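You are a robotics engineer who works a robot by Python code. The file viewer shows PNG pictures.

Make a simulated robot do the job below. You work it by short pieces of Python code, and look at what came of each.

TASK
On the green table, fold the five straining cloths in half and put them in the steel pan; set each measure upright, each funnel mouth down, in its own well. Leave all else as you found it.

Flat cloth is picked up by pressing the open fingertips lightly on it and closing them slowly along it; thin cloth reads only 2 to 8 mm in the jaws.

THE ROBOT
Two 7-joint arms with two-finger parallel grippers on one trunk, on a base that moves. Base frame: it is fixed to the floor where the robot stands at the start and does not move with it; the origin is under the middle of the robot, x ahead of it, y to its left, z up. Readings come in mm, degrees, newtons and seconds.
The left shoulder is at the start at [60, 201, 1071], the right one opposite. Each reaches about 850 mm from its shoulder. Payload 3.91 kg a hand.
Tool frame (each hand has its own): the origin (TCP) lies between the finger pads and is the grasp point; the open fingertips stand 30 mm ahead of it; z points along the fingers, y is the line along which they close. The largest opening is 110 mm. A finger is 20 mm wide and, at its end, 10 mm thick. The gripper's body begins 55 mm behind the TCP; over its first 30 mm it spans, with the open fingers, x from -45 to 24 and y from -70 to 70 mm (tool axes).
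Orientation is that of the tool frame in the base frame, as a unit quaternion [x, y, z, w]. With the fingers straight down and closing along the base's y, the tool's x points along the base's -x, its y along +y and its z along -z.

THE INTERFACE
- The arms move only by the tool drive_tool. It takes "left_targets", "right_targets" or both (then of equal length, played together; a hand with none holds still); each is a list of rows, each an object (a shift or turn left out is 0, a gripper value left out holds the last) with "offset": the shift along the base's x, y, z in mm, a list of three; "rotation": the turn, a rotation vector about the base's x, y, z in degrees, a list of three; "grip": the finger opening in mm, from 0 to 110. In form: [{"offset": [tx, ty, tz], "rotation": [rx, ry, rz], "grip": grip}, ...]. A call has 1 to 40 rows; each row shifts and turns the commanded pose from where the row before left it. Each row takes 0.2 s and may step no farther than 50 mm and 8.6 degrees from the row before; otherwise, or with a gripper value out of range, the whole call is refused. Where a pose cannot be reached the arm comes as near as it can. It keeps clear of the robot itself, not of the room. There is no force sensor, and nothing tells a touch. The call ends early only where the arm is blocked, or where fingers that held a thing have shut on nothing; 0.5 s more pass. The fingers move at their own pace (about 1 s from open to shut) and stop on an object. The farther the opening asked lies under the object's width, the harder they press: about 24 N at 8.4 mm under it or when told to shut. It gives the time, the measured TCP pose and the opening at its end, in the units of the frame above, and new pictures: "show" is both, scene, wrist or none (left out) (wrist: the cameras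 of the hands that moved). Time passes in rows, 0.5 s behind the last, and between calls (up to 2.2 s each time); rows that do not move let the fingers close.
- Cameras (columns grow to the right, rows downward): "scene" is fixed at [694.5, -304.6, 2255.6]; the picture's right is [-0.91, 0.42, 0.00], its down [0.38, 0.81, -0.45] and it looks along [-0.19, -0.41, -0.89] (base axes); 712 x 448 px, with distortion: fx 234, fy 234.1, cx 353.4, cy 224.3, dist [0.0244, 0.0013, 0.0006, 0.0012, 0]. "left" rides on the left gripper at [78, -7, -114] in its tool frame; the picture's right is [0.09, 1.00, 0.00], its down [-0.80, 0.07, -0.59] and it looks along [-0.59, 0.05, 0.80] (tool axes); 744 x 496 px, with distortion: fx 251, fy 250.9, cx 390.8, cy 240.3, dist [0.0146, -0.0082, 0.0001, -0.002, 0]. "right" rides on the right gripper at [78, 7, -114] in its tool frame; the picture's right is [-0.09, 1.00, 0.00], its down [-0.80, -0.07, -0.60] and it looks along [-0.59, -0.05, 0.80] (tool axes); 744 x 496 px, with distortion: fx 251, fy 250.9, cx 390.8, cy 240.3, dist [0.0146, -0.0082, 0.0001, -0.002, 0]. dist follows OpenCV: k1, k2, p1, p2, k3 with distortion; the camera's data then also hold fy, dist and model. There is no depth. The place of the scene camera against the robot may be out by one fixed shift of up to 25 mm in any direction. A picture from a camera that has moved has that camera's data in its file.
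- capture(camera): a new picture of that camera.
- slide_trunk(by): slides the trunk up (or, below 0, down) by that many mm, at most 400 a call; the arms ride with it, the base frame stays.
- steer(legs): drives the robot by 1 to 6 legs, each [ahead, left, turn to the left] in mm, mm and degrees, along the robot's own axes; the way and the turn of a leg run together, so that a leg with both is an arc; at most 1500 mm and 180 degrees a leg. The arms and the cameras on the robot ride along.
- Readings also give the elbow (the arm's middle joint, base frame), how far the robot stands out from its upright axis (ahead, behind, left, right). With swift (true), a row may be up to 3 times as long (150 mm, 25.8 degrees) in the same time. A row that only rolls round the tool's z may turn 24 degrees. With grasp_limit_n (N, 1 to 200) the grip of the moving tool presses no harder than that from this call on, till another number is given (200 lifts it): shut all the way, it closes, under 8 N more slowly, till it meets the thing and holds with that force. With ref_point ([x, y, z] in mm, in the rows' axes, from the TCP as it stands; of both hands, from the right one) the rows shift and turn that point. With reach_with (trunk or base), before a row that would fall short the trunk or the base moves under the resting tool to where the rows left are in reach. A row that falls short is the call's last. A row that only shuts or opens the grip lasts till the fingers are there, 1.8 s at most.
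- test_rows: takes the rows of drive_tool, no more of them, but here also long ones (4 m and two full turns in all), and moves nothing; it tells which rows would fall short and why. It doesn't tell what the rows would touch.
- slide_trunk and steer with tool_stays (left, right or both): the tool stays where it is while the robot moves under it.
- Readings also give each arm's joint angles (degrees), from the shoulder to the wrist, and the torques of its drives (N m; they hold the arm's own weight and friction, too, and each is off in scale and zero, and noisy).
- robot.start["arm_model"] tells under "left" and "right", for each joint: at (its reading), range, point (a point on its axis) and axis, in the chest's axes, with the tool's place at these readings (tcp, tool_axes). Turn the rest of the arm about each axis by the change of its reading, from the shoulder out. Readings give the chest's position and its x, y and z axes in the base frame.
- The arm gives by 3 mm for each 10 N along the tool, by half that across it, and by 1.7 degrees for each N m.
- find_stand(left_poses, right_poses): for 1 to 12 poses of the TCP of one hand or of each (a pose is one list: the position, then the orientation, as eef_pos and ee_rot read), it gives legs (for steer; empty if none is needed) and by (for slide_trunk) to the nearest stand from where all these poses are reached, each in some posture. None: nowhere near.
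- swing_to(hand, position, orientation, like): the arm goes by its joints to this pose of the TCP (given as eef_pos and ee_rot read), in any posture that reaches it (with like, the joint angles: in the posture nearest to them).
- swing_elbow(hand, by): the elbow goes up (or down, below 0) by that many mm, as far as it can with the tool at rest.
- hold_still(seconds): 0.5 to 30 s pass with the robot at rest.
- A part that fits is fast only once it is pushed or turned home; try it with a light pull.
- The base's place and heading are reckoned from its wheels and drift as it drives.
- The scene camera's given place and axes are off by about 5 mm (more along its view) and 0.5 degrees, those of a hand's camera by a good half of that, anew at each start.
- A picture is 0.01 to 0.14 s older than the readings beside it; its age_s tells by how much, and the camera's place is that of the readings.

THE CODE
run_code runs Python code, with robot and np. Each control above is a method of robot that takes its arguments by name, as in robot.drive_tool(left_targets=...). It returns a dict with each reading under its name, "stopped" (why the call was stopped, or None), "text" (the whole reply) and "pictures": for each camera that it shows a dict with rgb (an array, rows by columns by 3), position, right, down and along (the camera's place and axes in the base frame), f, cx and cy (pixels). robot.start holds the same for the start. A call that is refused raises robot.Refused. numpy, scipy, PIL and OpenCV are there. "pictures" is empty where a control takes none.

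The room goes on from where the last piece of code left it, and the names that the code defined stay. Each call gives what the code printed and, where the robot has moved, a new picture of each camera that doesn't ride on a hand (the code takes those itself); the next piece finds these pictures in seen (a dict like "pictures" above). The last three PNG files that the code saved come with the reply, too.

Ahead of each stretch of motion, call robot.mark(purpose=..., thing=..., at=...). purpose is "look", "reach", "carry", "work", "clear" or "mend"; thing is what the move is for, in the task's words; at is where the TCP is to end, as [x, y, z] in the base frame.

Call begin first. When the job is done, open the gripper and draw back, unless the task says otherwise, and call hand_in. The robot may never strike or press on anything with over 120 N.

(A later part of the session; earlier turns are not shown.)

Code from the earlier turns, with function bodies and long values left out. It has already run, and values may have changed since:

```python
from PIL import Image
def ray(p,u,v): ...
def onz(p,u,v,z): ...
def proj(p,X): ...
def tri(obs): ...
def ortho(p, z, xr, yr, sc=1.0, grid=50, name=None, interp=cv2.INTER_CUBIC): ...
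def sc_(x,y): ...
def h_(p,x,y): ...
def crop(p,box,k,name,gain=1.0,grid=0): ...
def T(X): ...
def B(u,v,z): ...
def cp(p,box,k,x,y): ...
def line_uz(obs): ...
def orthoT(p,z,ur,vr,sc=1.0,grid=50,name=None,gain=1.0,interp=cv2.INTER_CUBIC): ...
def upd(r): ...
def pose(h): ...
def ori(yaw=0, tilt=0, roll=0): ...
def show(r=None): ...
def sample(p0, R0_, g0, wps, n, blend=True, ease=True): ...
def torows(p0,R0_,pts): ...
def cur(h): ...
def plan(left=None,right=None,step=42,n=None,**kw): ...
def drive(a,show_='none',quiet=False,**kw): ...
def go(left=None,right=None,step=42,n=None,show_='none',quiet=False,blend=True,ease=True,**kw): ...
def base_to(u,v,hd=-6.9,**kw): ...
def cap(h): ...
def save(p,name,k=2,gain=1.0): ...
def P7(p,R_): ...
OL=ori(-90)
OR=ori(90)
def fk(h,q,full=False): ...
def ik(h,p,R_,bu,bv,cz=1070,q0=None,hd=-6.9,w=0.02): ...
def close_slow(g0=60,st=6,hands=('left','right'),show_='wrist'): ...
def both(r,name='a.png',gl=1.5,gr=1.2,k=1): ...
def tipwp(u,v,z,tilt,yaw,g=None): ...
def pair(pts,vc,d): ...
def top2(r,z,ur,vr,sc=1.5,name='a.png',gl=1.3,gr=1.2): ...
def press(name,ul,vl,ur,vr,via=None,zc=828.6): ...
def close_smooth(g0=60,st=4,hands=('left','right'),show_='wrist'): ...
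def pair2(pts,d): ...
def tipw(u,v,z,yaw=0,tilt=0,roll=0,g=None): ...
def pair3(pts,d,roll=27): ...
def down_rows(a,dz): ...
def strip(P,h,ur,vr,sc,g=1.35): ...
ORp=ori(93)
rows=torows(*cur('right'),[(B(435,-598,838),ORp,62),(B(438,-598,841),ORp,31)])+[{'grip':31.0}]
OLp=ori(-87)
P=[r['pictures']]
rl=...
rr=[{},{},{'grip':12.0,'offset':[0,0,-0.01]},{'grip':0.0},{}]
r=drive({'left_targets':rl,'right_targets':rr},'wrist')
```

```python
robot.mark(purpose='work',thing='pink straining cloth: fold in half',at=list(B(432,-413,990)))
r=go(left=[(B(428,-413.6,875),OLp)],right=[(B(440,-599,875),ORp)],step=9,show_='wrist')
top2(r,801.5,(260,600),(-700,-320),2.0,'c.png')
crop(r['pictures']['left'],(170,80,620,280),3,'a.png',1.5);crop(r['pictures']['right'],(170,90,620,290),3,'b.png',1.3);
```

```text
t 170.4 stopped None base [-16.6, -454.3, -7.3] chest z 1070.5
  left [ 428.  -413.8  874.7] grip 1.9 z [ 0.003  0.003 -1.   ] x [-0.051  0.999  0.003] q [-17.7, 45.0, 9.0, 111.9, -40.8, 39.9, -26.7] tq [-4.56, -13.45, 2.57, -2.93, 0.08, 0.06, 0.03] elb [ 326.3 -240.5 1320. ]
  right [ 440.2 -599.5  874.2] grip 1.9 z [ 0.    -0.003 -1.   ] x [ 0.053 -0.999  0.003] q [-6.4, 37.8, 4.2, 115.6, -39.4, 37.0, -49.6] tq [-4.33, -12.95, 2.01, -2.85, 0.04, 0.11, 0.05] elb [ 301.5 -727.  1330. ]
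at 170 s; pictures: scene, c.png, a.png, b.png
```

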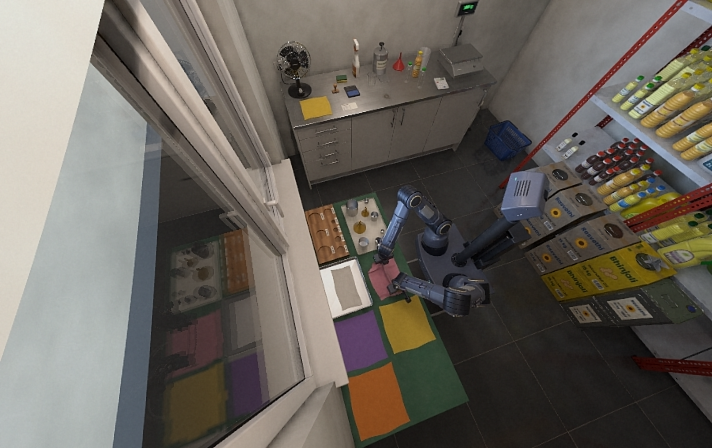

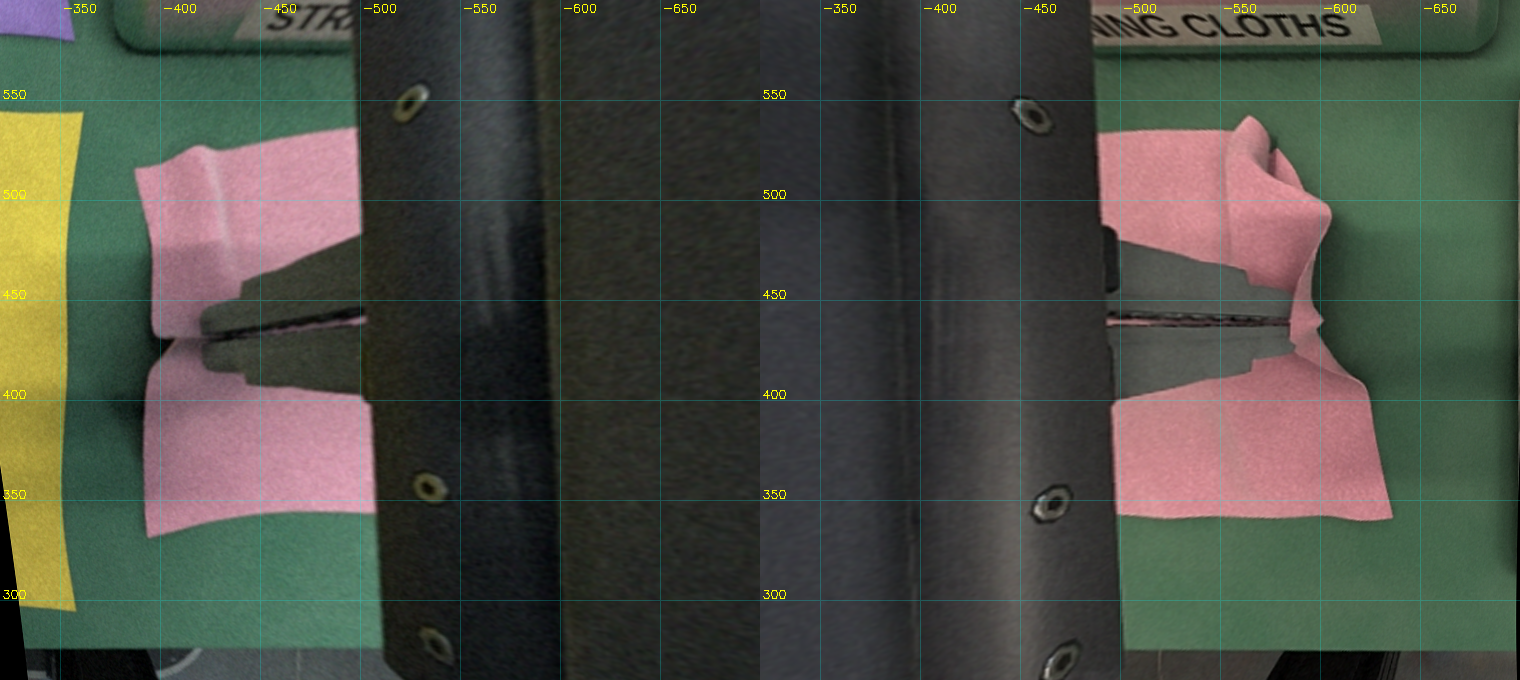

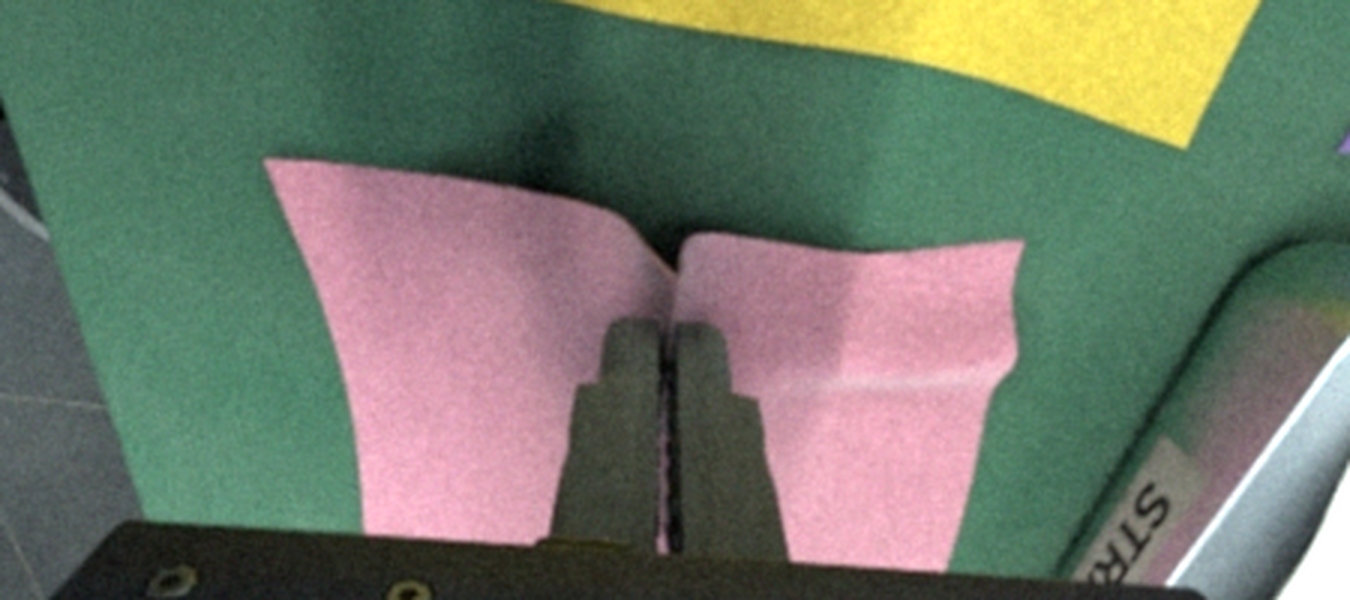

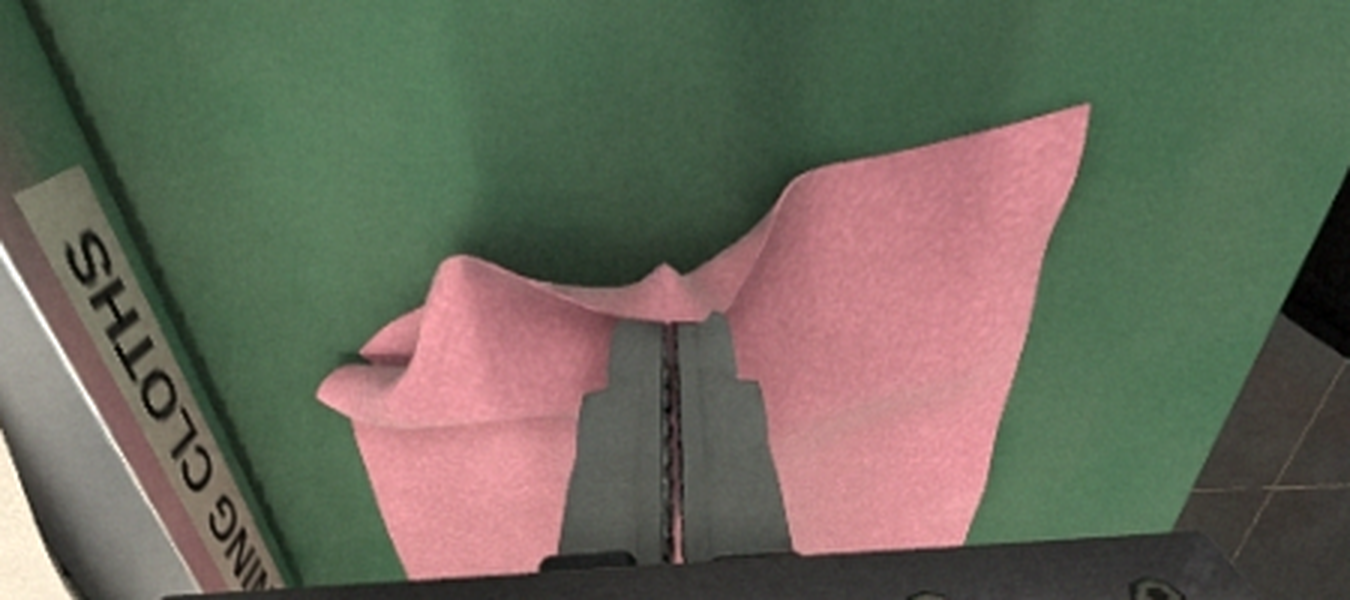

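```python
r=go(left=[(B(436,-414,960),ori(-89)),(B(450,-417,1005),OL)],right=[(B(442,-600.5,960),ori(91)),(B(450,-604.5,1005),OR)],step=22,show_='wrist')
crop(r['pictures']['left'],(220,70,570,280),4,'a.png',1.5);crop(r['pictures']['right'],(220,80,570,290),4,'b.png',1.3);crop(cap('scene'),(350,230,450,320),10,'c.png',1.3);
```

```text
t 172.4 stopped None base [-16.6, -454.3, -7.3] chest z 1070.5
  left [ 449.7 -417.2 1004.7] grip 1.9 z [-0.     0.003 -1.   ] x [-0.004  1.     0.003] q [-16.6, 32.3, 17.4, 101.9, -30.0, 62.0, -39.3] tq [-4.15, -11.69, 2.49, -4.64, -0.09, -0.05, 0.1] elb [ 271.6 -204.9 1357. ]
  right [ 450.6 -604.7 1005.1] grip 1.9 z [ 0.003  0.    -1.   ] x [ 0.002 -1.    -0.   ] q [-6.6, 22.3, 11.2, 108.0, -27.5, 59.3, -57.2] tq [-3.67, -10.0, 1.94, -4.79, -0.06, -0.01, 0.07] elb [ 222.8 -750.7 1370. ]
at 173 s; pictures: scene, a.png, b.png, c.png
```

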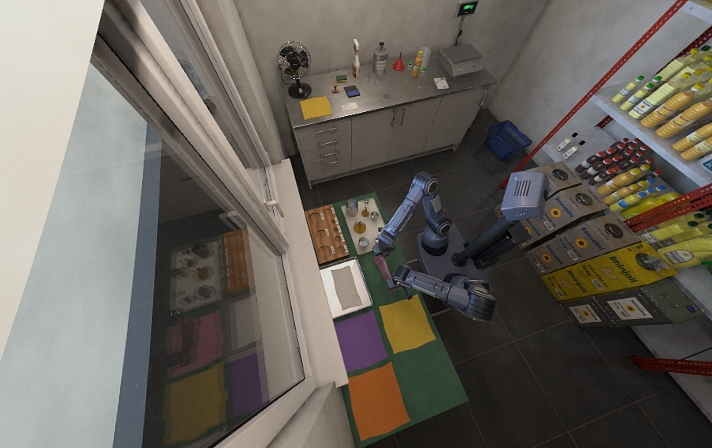

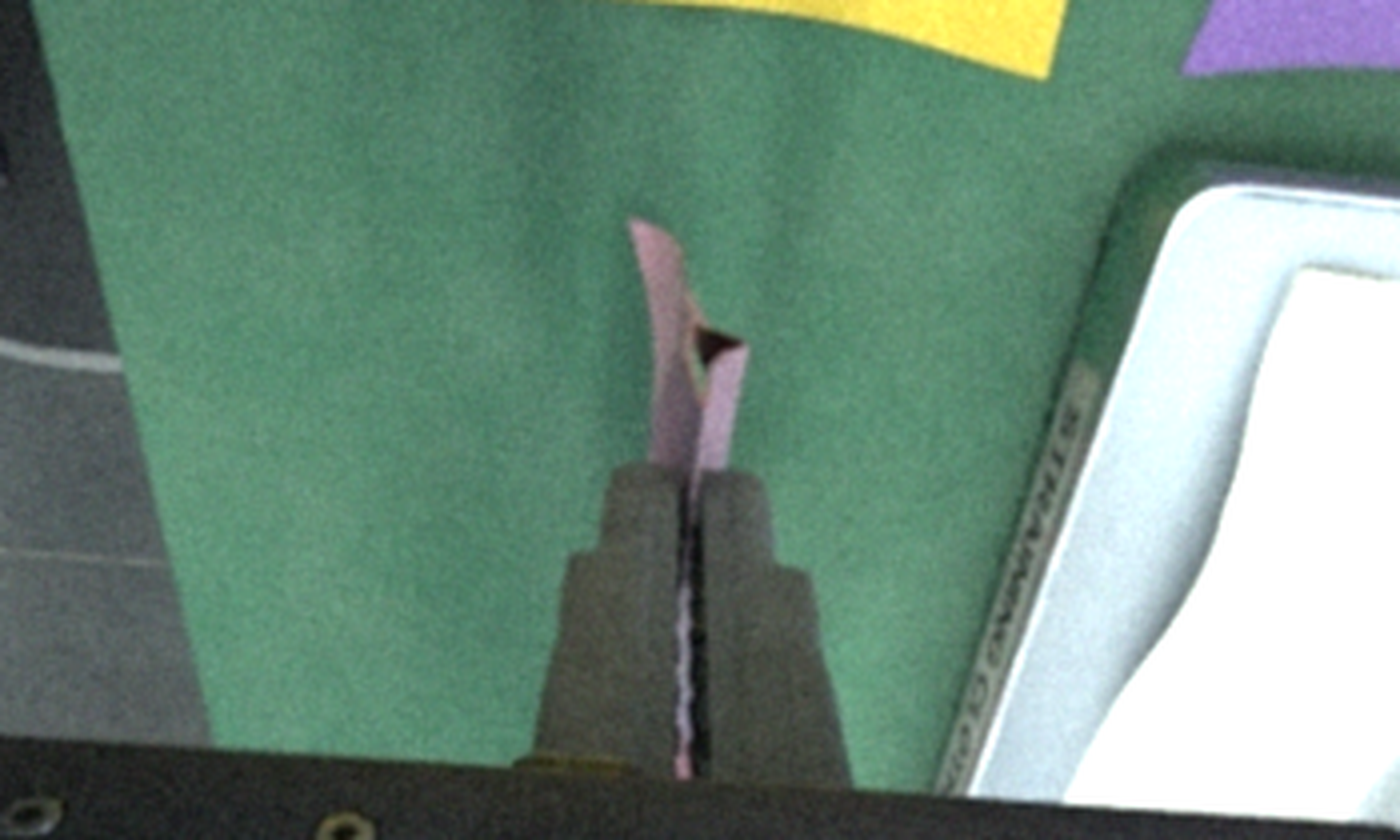

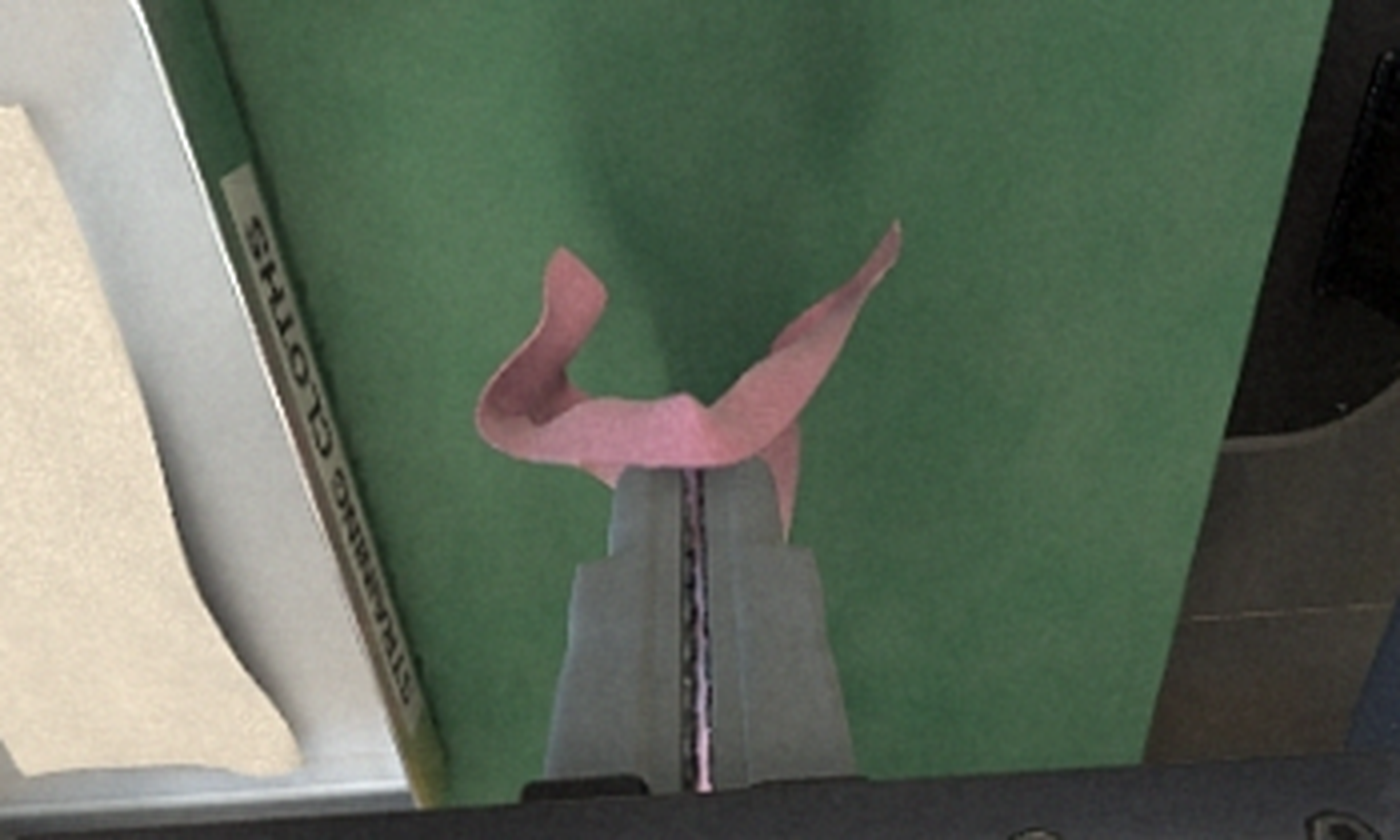

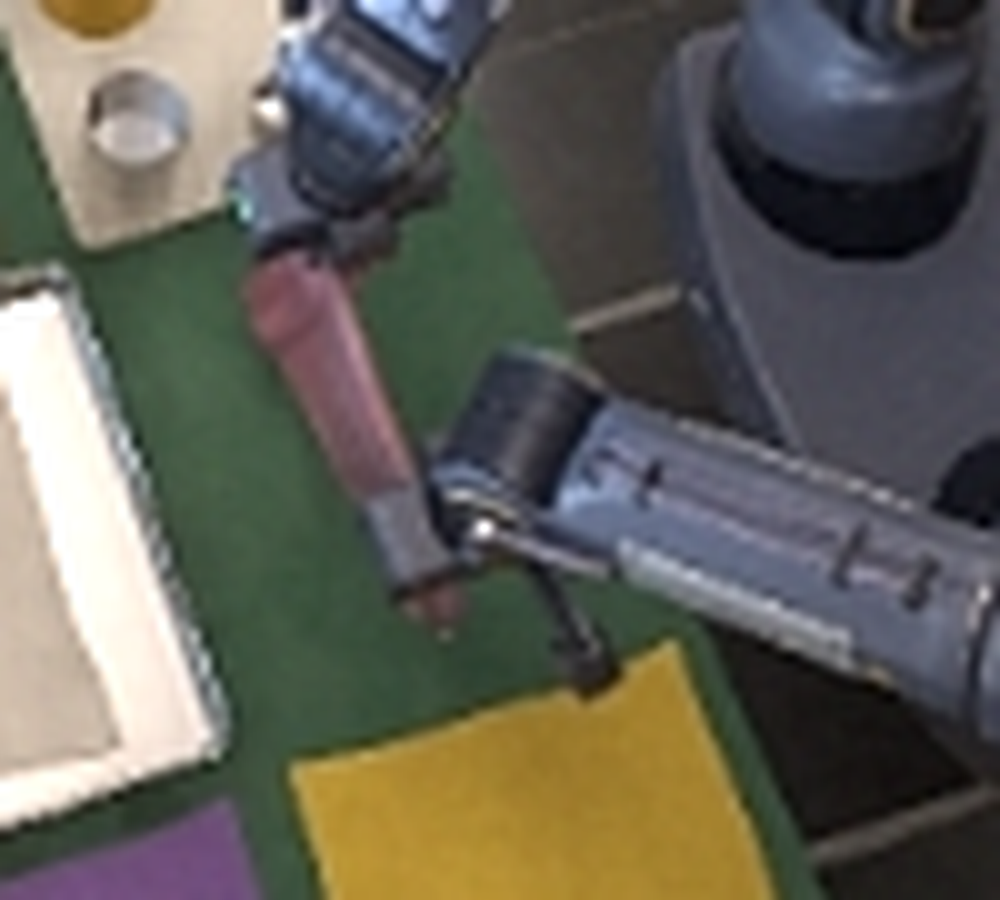

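```python
robot.mark(purpose='mend',thing='pink straining cloth: turn down the curled edge',at=list(B(450,-627,995)))
a=plan(right=[tipw(450,-604,975,90,0,50)],n=9)
t=robot.test_rows(**a)['text']; print(t)
if 'every' in t:
    r=drive(a,'wrist')
    crop(r['pictures']['right'],(220,80,570,290),4,'b.png',1.3);crop(cap('scene'),(350,230,450,320),10,'c.png',1.3);
```

```text
every row is in reach
t 175.2 stopped None base [-16.6, -454.3, -7.3] chest z 1070.5
  left [ 449.6 -419.1 1005.3] grip 1.9 z [ 0.002 -0.004 -1.   ] x [-0.004  1.    -0.004] q [-16.6, 32.2, 17.5, 101.9, -29.8, 61.8, -39.3] tq [-2.76, -12.17, 1.08, -4.37, -0.55, 0.84, 0.08] elb [ 271.6 -204.9 1357. ]
  right [ 450.5 -626.3  994.4] grip 1.9 z [ 0.008  0.768 -0.64 ] x [ 0.002 -0.64  -0.768] q [35.3, 25.9, 24.7, 109.1, 23.0, 55.9, -117.0] tq [-1.74, -13.39, 2.02, -4.29, 0.43, 0.11, -0.03] elb [ 214.6 -841.3 1327. ]
at 177 s; pictures: scene, b.png, c.png
```

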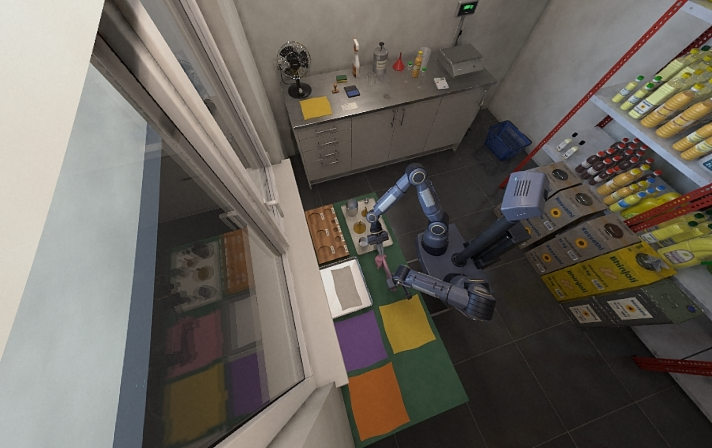

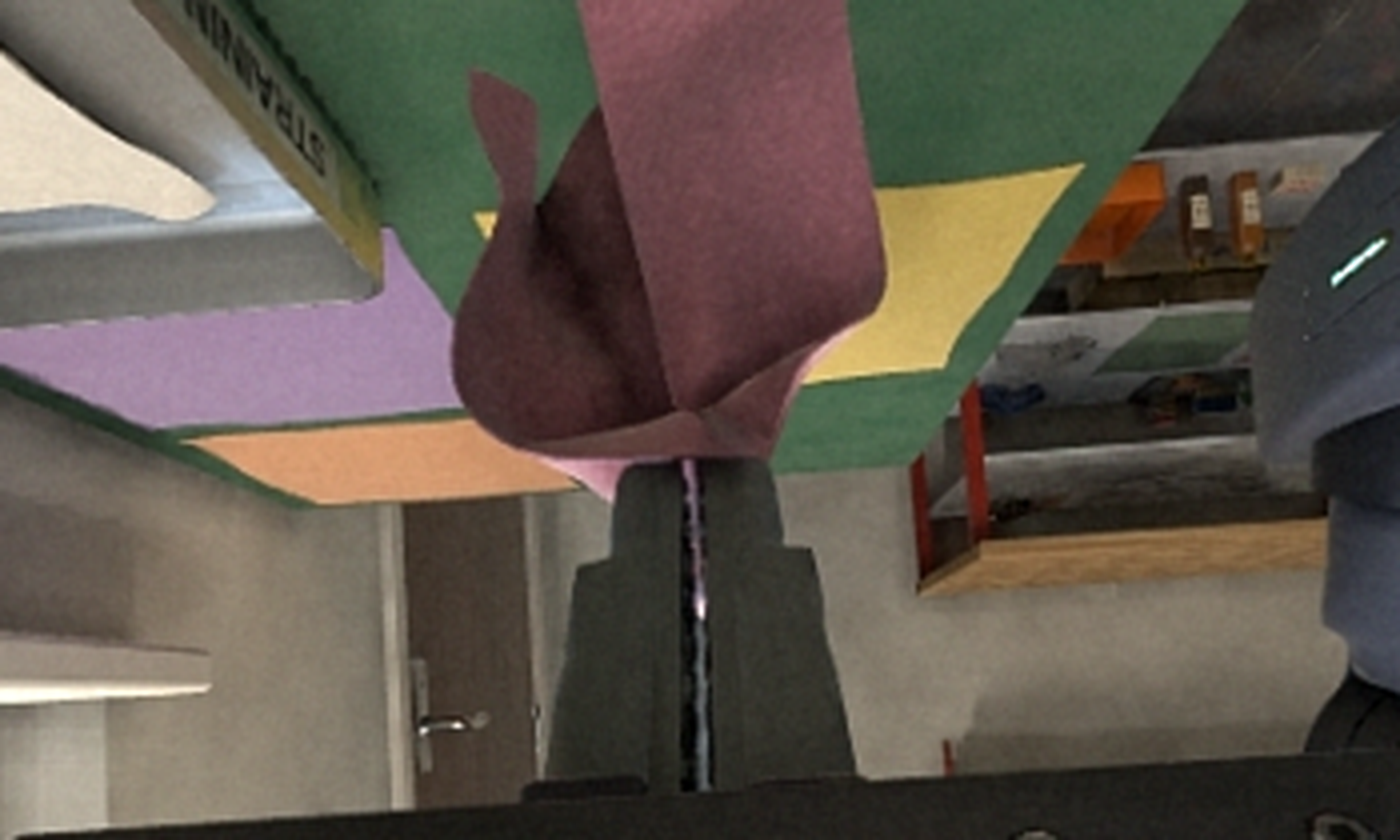

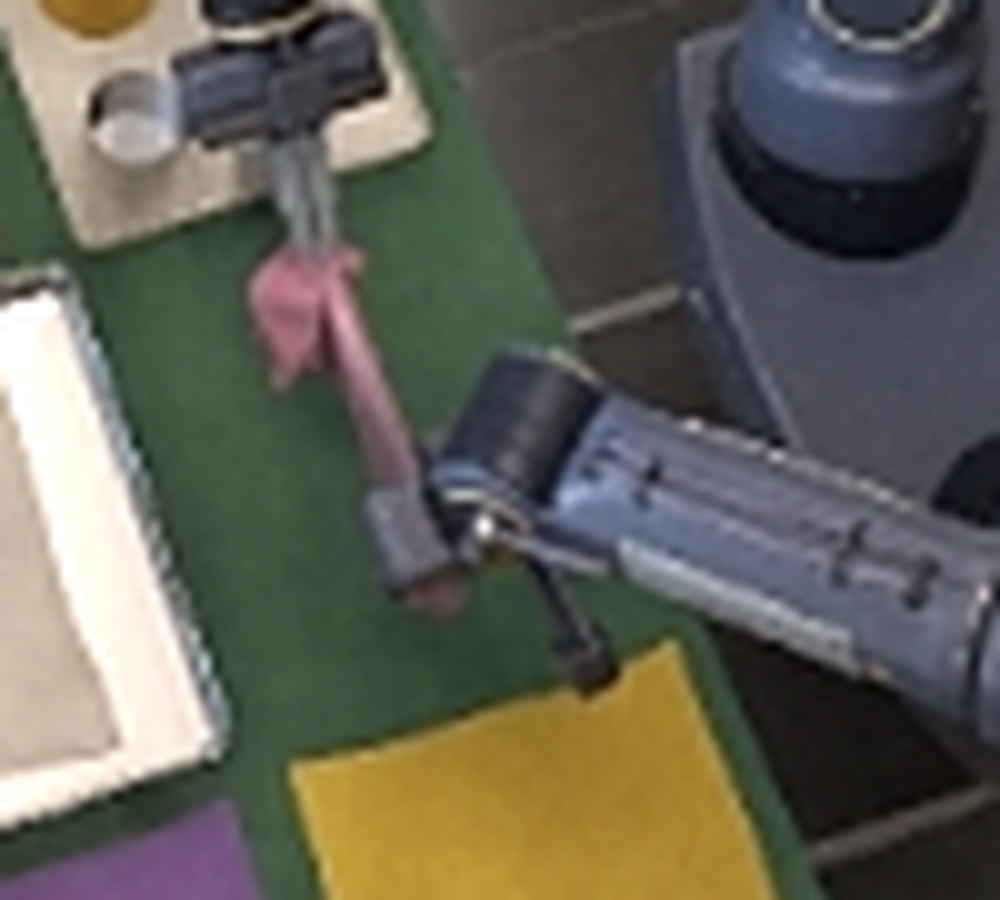

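```python
a=plan(right=[tipw(450,-602,975,90,0,25),tipw(450,-603,975,90,0,0)],n=9)
r=drive(a,'wrist')
crop(r['pictures']['right'],(220,80,570,290),4,'b.png',1.3);crop(cap('scene'),(350,230,450,320),10,'c.png',1.3);
```

```text
t 178.6 stopped None base [-16.6, -454.3, -7.3] chest z 1070.5
  left [ 449.7 -417.1 1004.8] grip 1.9 z [-0.     0.003 -1.   ] x [-0.004  1.     0.003] q [-16.6, 32.3, 17.4, 101.9, -30.0, 62.0, -39.3] tq [-3.96, -12.44, 2.79, -4.84, 0.01, 0.04, 0.04] elb [ 271.6 -204.9 1357. ]
  right [ 450.7 -603.6 1005.3] grip 1.9 z [ 0.006 -0.002 -1.   ] x [-0.004 -1.     0.002] q [-6.8, 22.2, 11.2, 108.1, -27.7, 59.2, -56.5] tq [-3.31, -10.36, 1.68, -5.38, -0.11, 0.16, 0.04] elb [ 222.7 -749.7 1370. ]
at 179 s; pictures: scene, b.png, c.png
```

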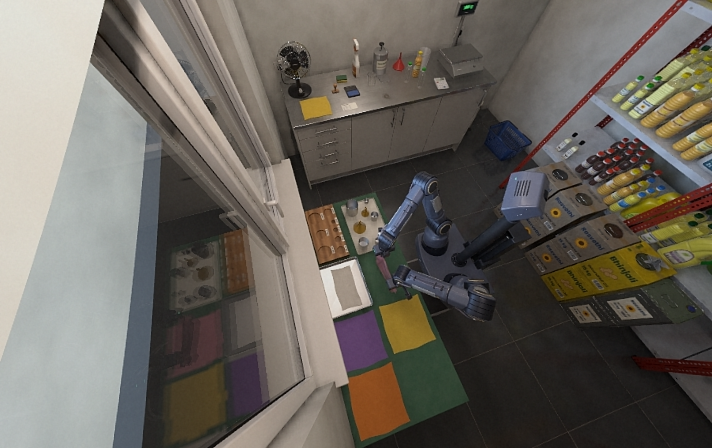

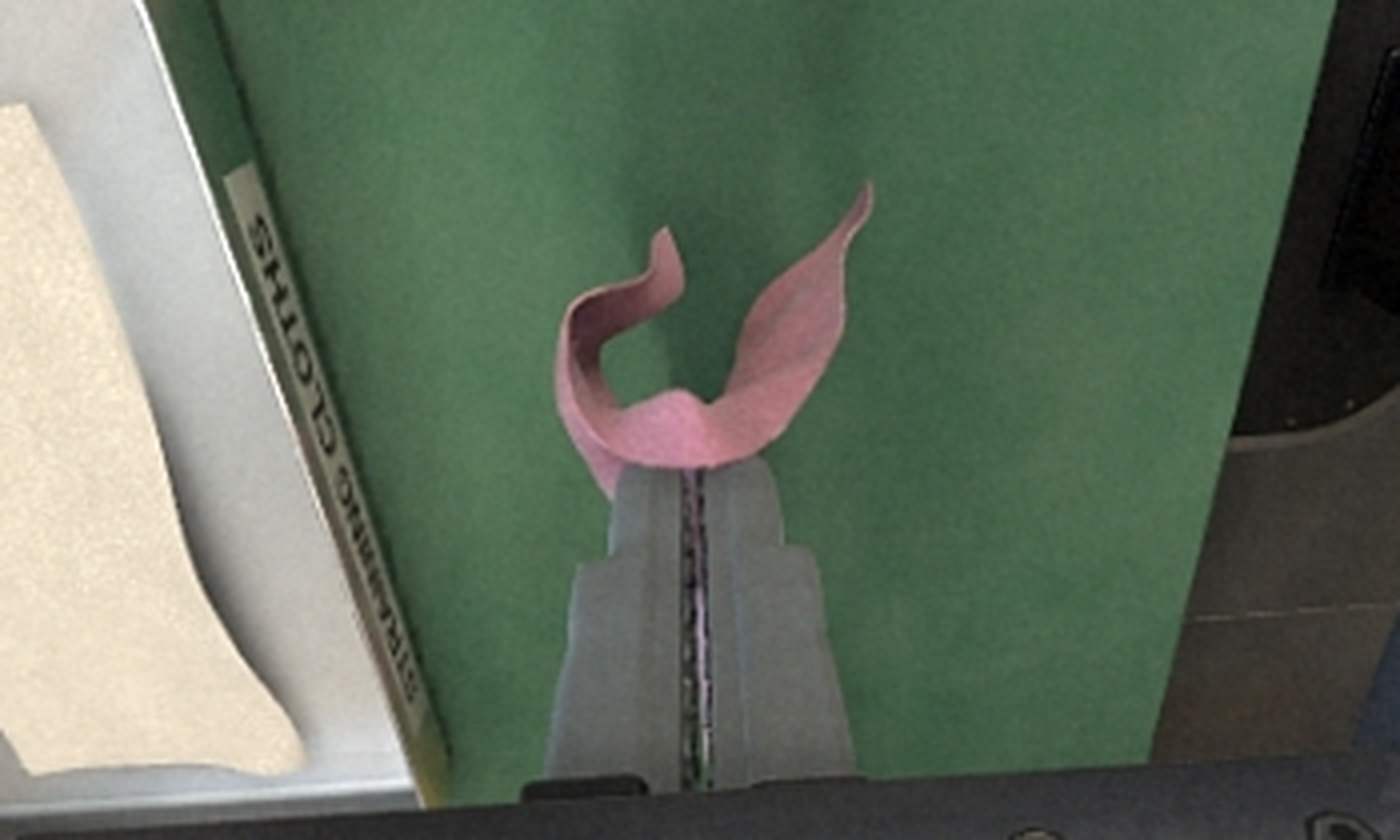

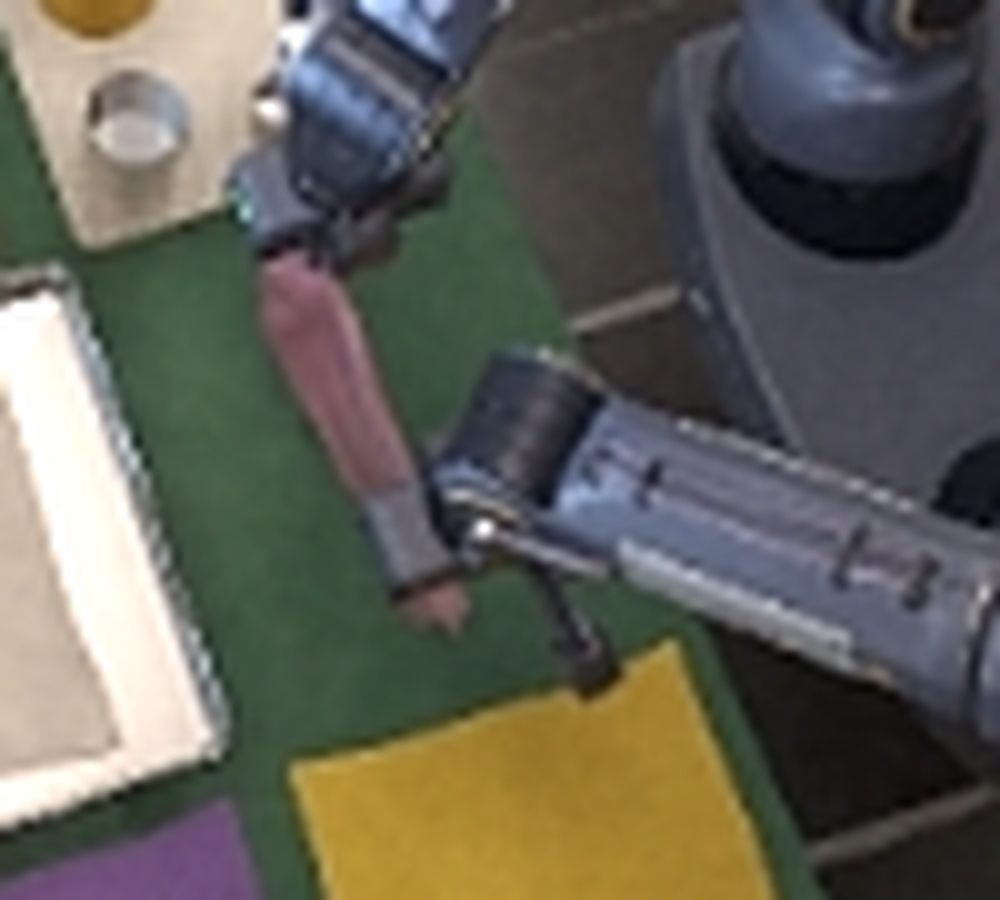

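```python
robot.mark(purpose='carry',thing='pink straining cloth to the steel pan',at=list(B(620,-438,850)))
d=93.2; vc=-531
a=plan(**pair2([(560,-520,985,10),(720,vc,980,22),(780,vc,962,25),(788,vc,942,25)],d),step=28)
b=None
t=robot.test_rows(**a)['text']; print(t)
r=drive(a,'none',quiet=True)
a=plan(**pair2([(742,vc,916,25),(700,vc,881,25),(656,vc,842,25),(630,vc,823,25)],d),step=13)
r=drive(a,'wrist')
crop(r['pictures']['left'],(250,60,620,280),4,'a.png',1.3);crop(r['pictures']['right'],(170,70,540,290),4,'b.png',1.3);
crop(cap('scene'),(300,230,420,350),8,'c.png',1.0);
```

```text
every row is in reach
t 186.9 stopped None base [-16.6, -454.3, -7.3] chest z 1070.3
  left [ 617.7 -438.2  850. ] grip 1.9 z [ 0.422  0.003 -0.907] x [-0.003  1.     0.001] q [-23.8, 60.0, -5.1, 87.7, -58.4, 26.5, -20.2] tq [-5.75, -17.24, 1.56, -4.42, -0.12, -0.09, 0.07] elb [ 365.7 -308.3 1270. ]
  right [ 617.9 -624.7  850.6] grip 1.9 z [ 0.423  0.001 -0.906] x [ 0.002 -1.    -0.   ] q [-11.8, 50.9, -12.6, 96.1, -49.2, 14.2, -43.2] tq [-5.03, -15.59, 1.22, -4.24, 0.02, -0.2, 0.02] elb [ 352.3 -680.6 1289. ]
at 187 s; pictures: scene, a.png, b.png, c.png
```

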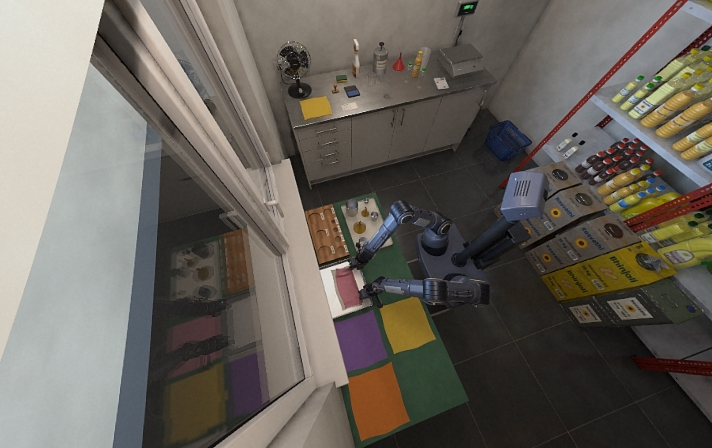

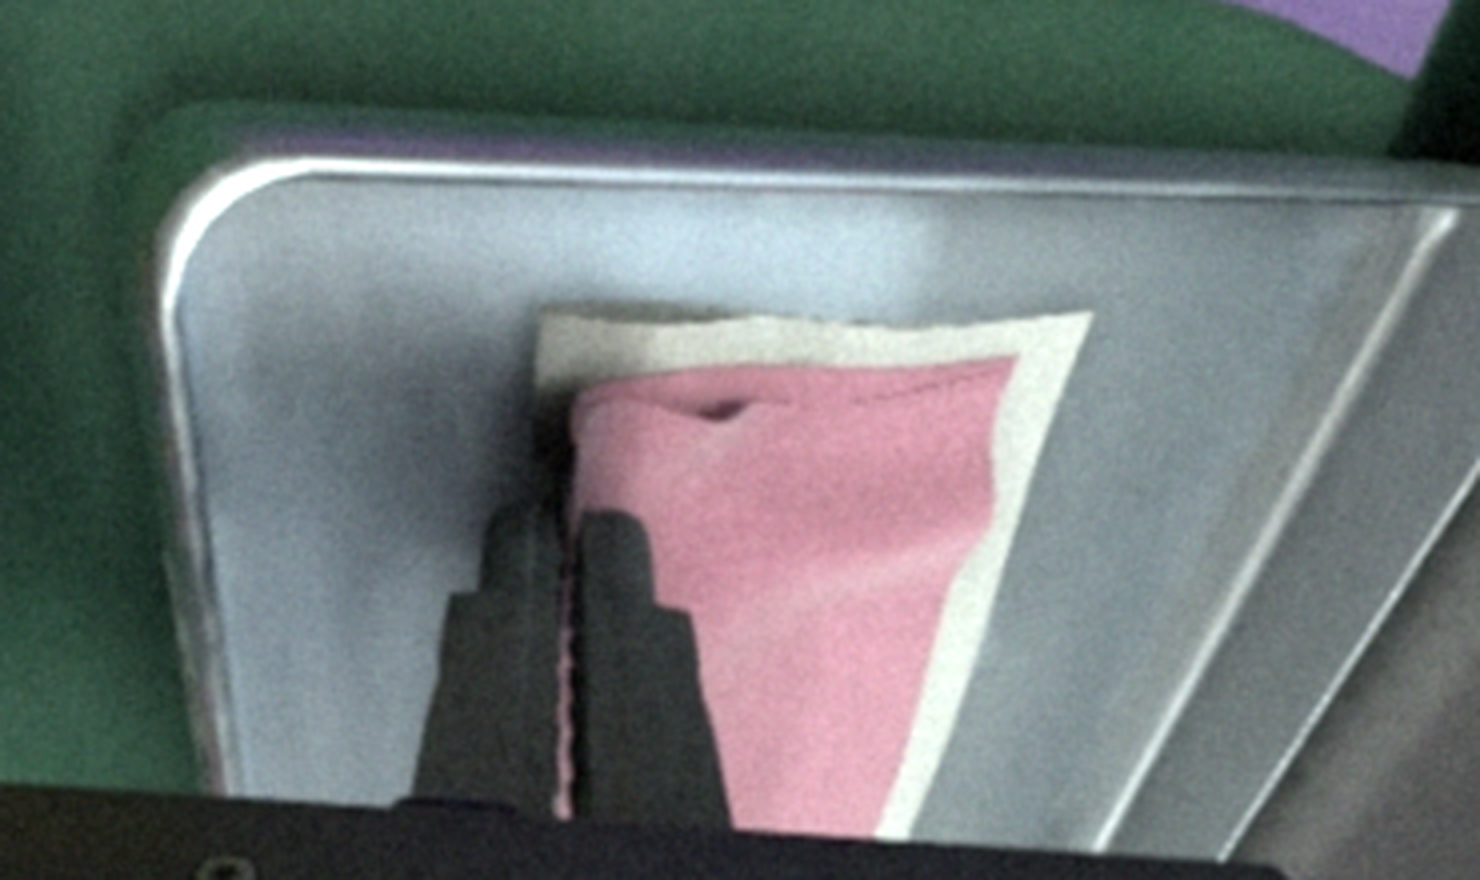

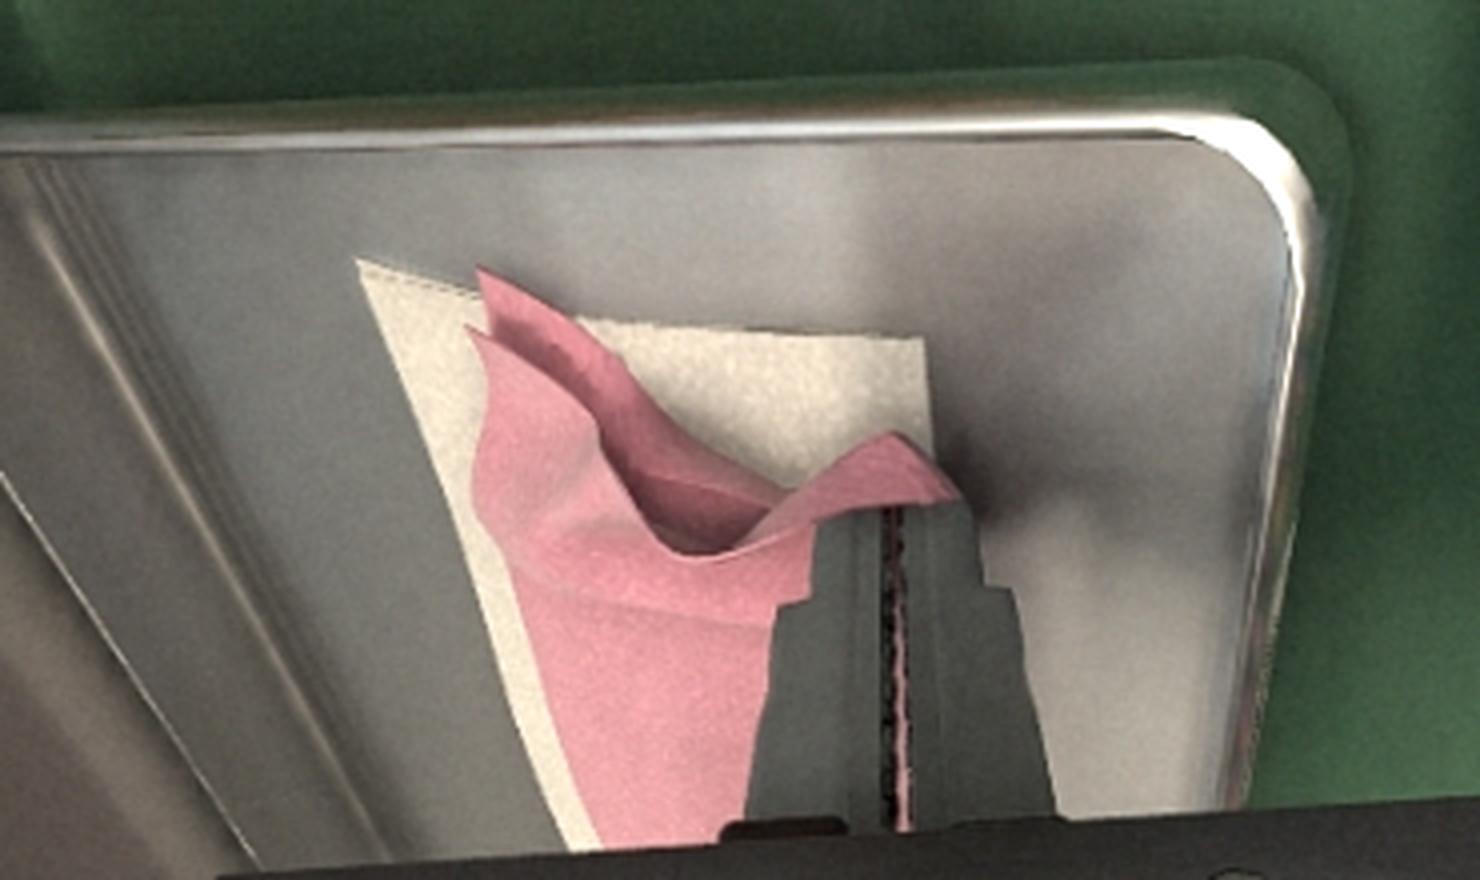

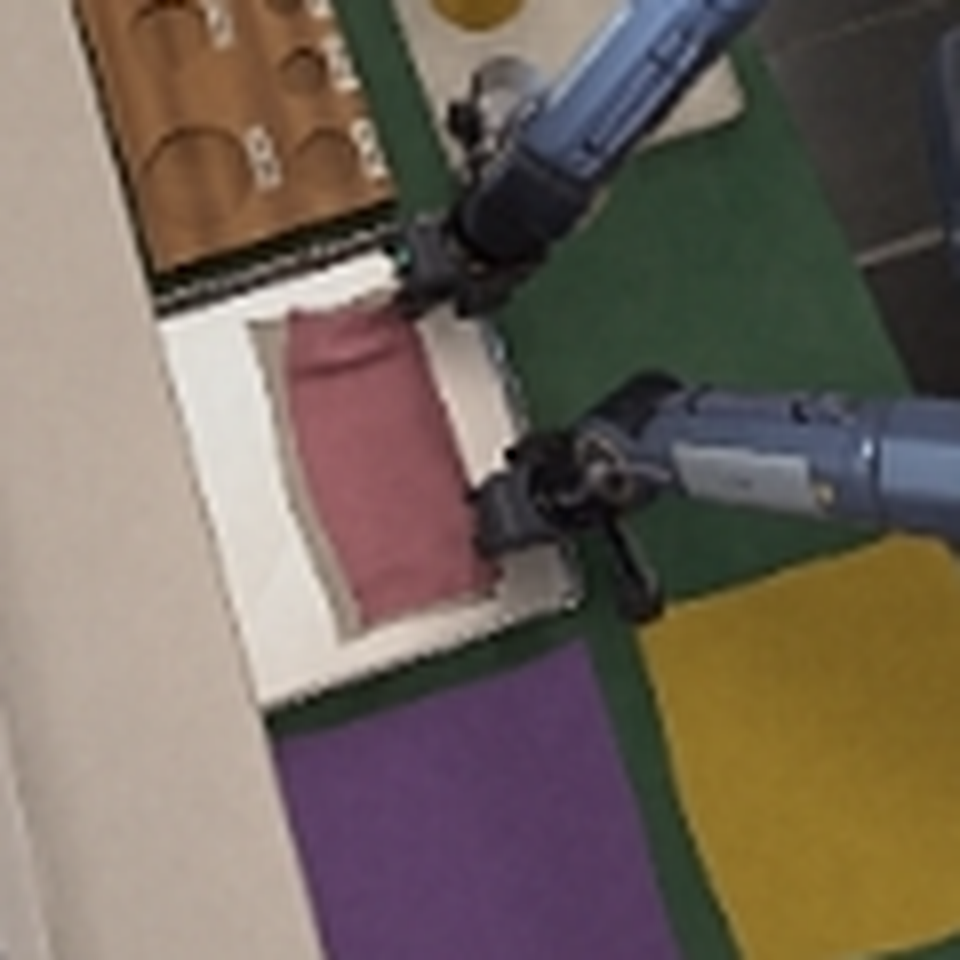

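```python
def release(vc,d,u,z,end=(600,915),show_='wrist',gend=56):
    a=plan(**pair([(u-14,z+16,24,24),(u-28,z+55,16,40),(end[0],end[1],6,gend)],vc,d),step=24)
    for k in a:
        for row in a[k]: row['grip']=max(row['grip'],18.0)
        a[k]=[{'grip':18.0}]+a[k]
    return drive(a,show_)
robot.mark(purpose='clear',thing='pink straining cloth',at=list(B(597,-438,945)))
r=release(vc,d,630,823)
crop(r['pictures']['left'],(300,80,640,280),4,'a.png',1.3);crop(r['pictures']['right'],(150,90,490,290),4,'b.png',1.3);
top2(r,810,(560,870),(-720,-340),2.0,'c.png')
```

```text
t 190.1 stopped None base [-16.6, -454.3, -7.3] chest z 1070.3
  left [ 596.3 -438.1  944.4] grip 55.9 z [ 0.101 -0.001 -0.995] x [ 0.001  1.    -0.001] q [-14.9, 53.4, 13.1, 75.4, -36.6, 60.1, -46.8] tq [-6.03, -17.08, 2.94, -4.99, -0.05, -0.11, 0.06] elb [ 360.8 -251.5 1284. ]
  right [ 598.2 -625.3  944.3] grip 55.9 z [ 0.109  0.002 -0.994] x [ 0.    -1.    -0.002] q [-2.7, 42.9, 6.7, 83.7, -31.6, 54.0, -65.0] tq [-5.39, -15.98, 2.19, -4.94, -0.05, -0.12, 0.02] elb [ 325.3 -732.2 1307. ]
at 190 s; pictures: scene, a.png, b.png, c.png
```

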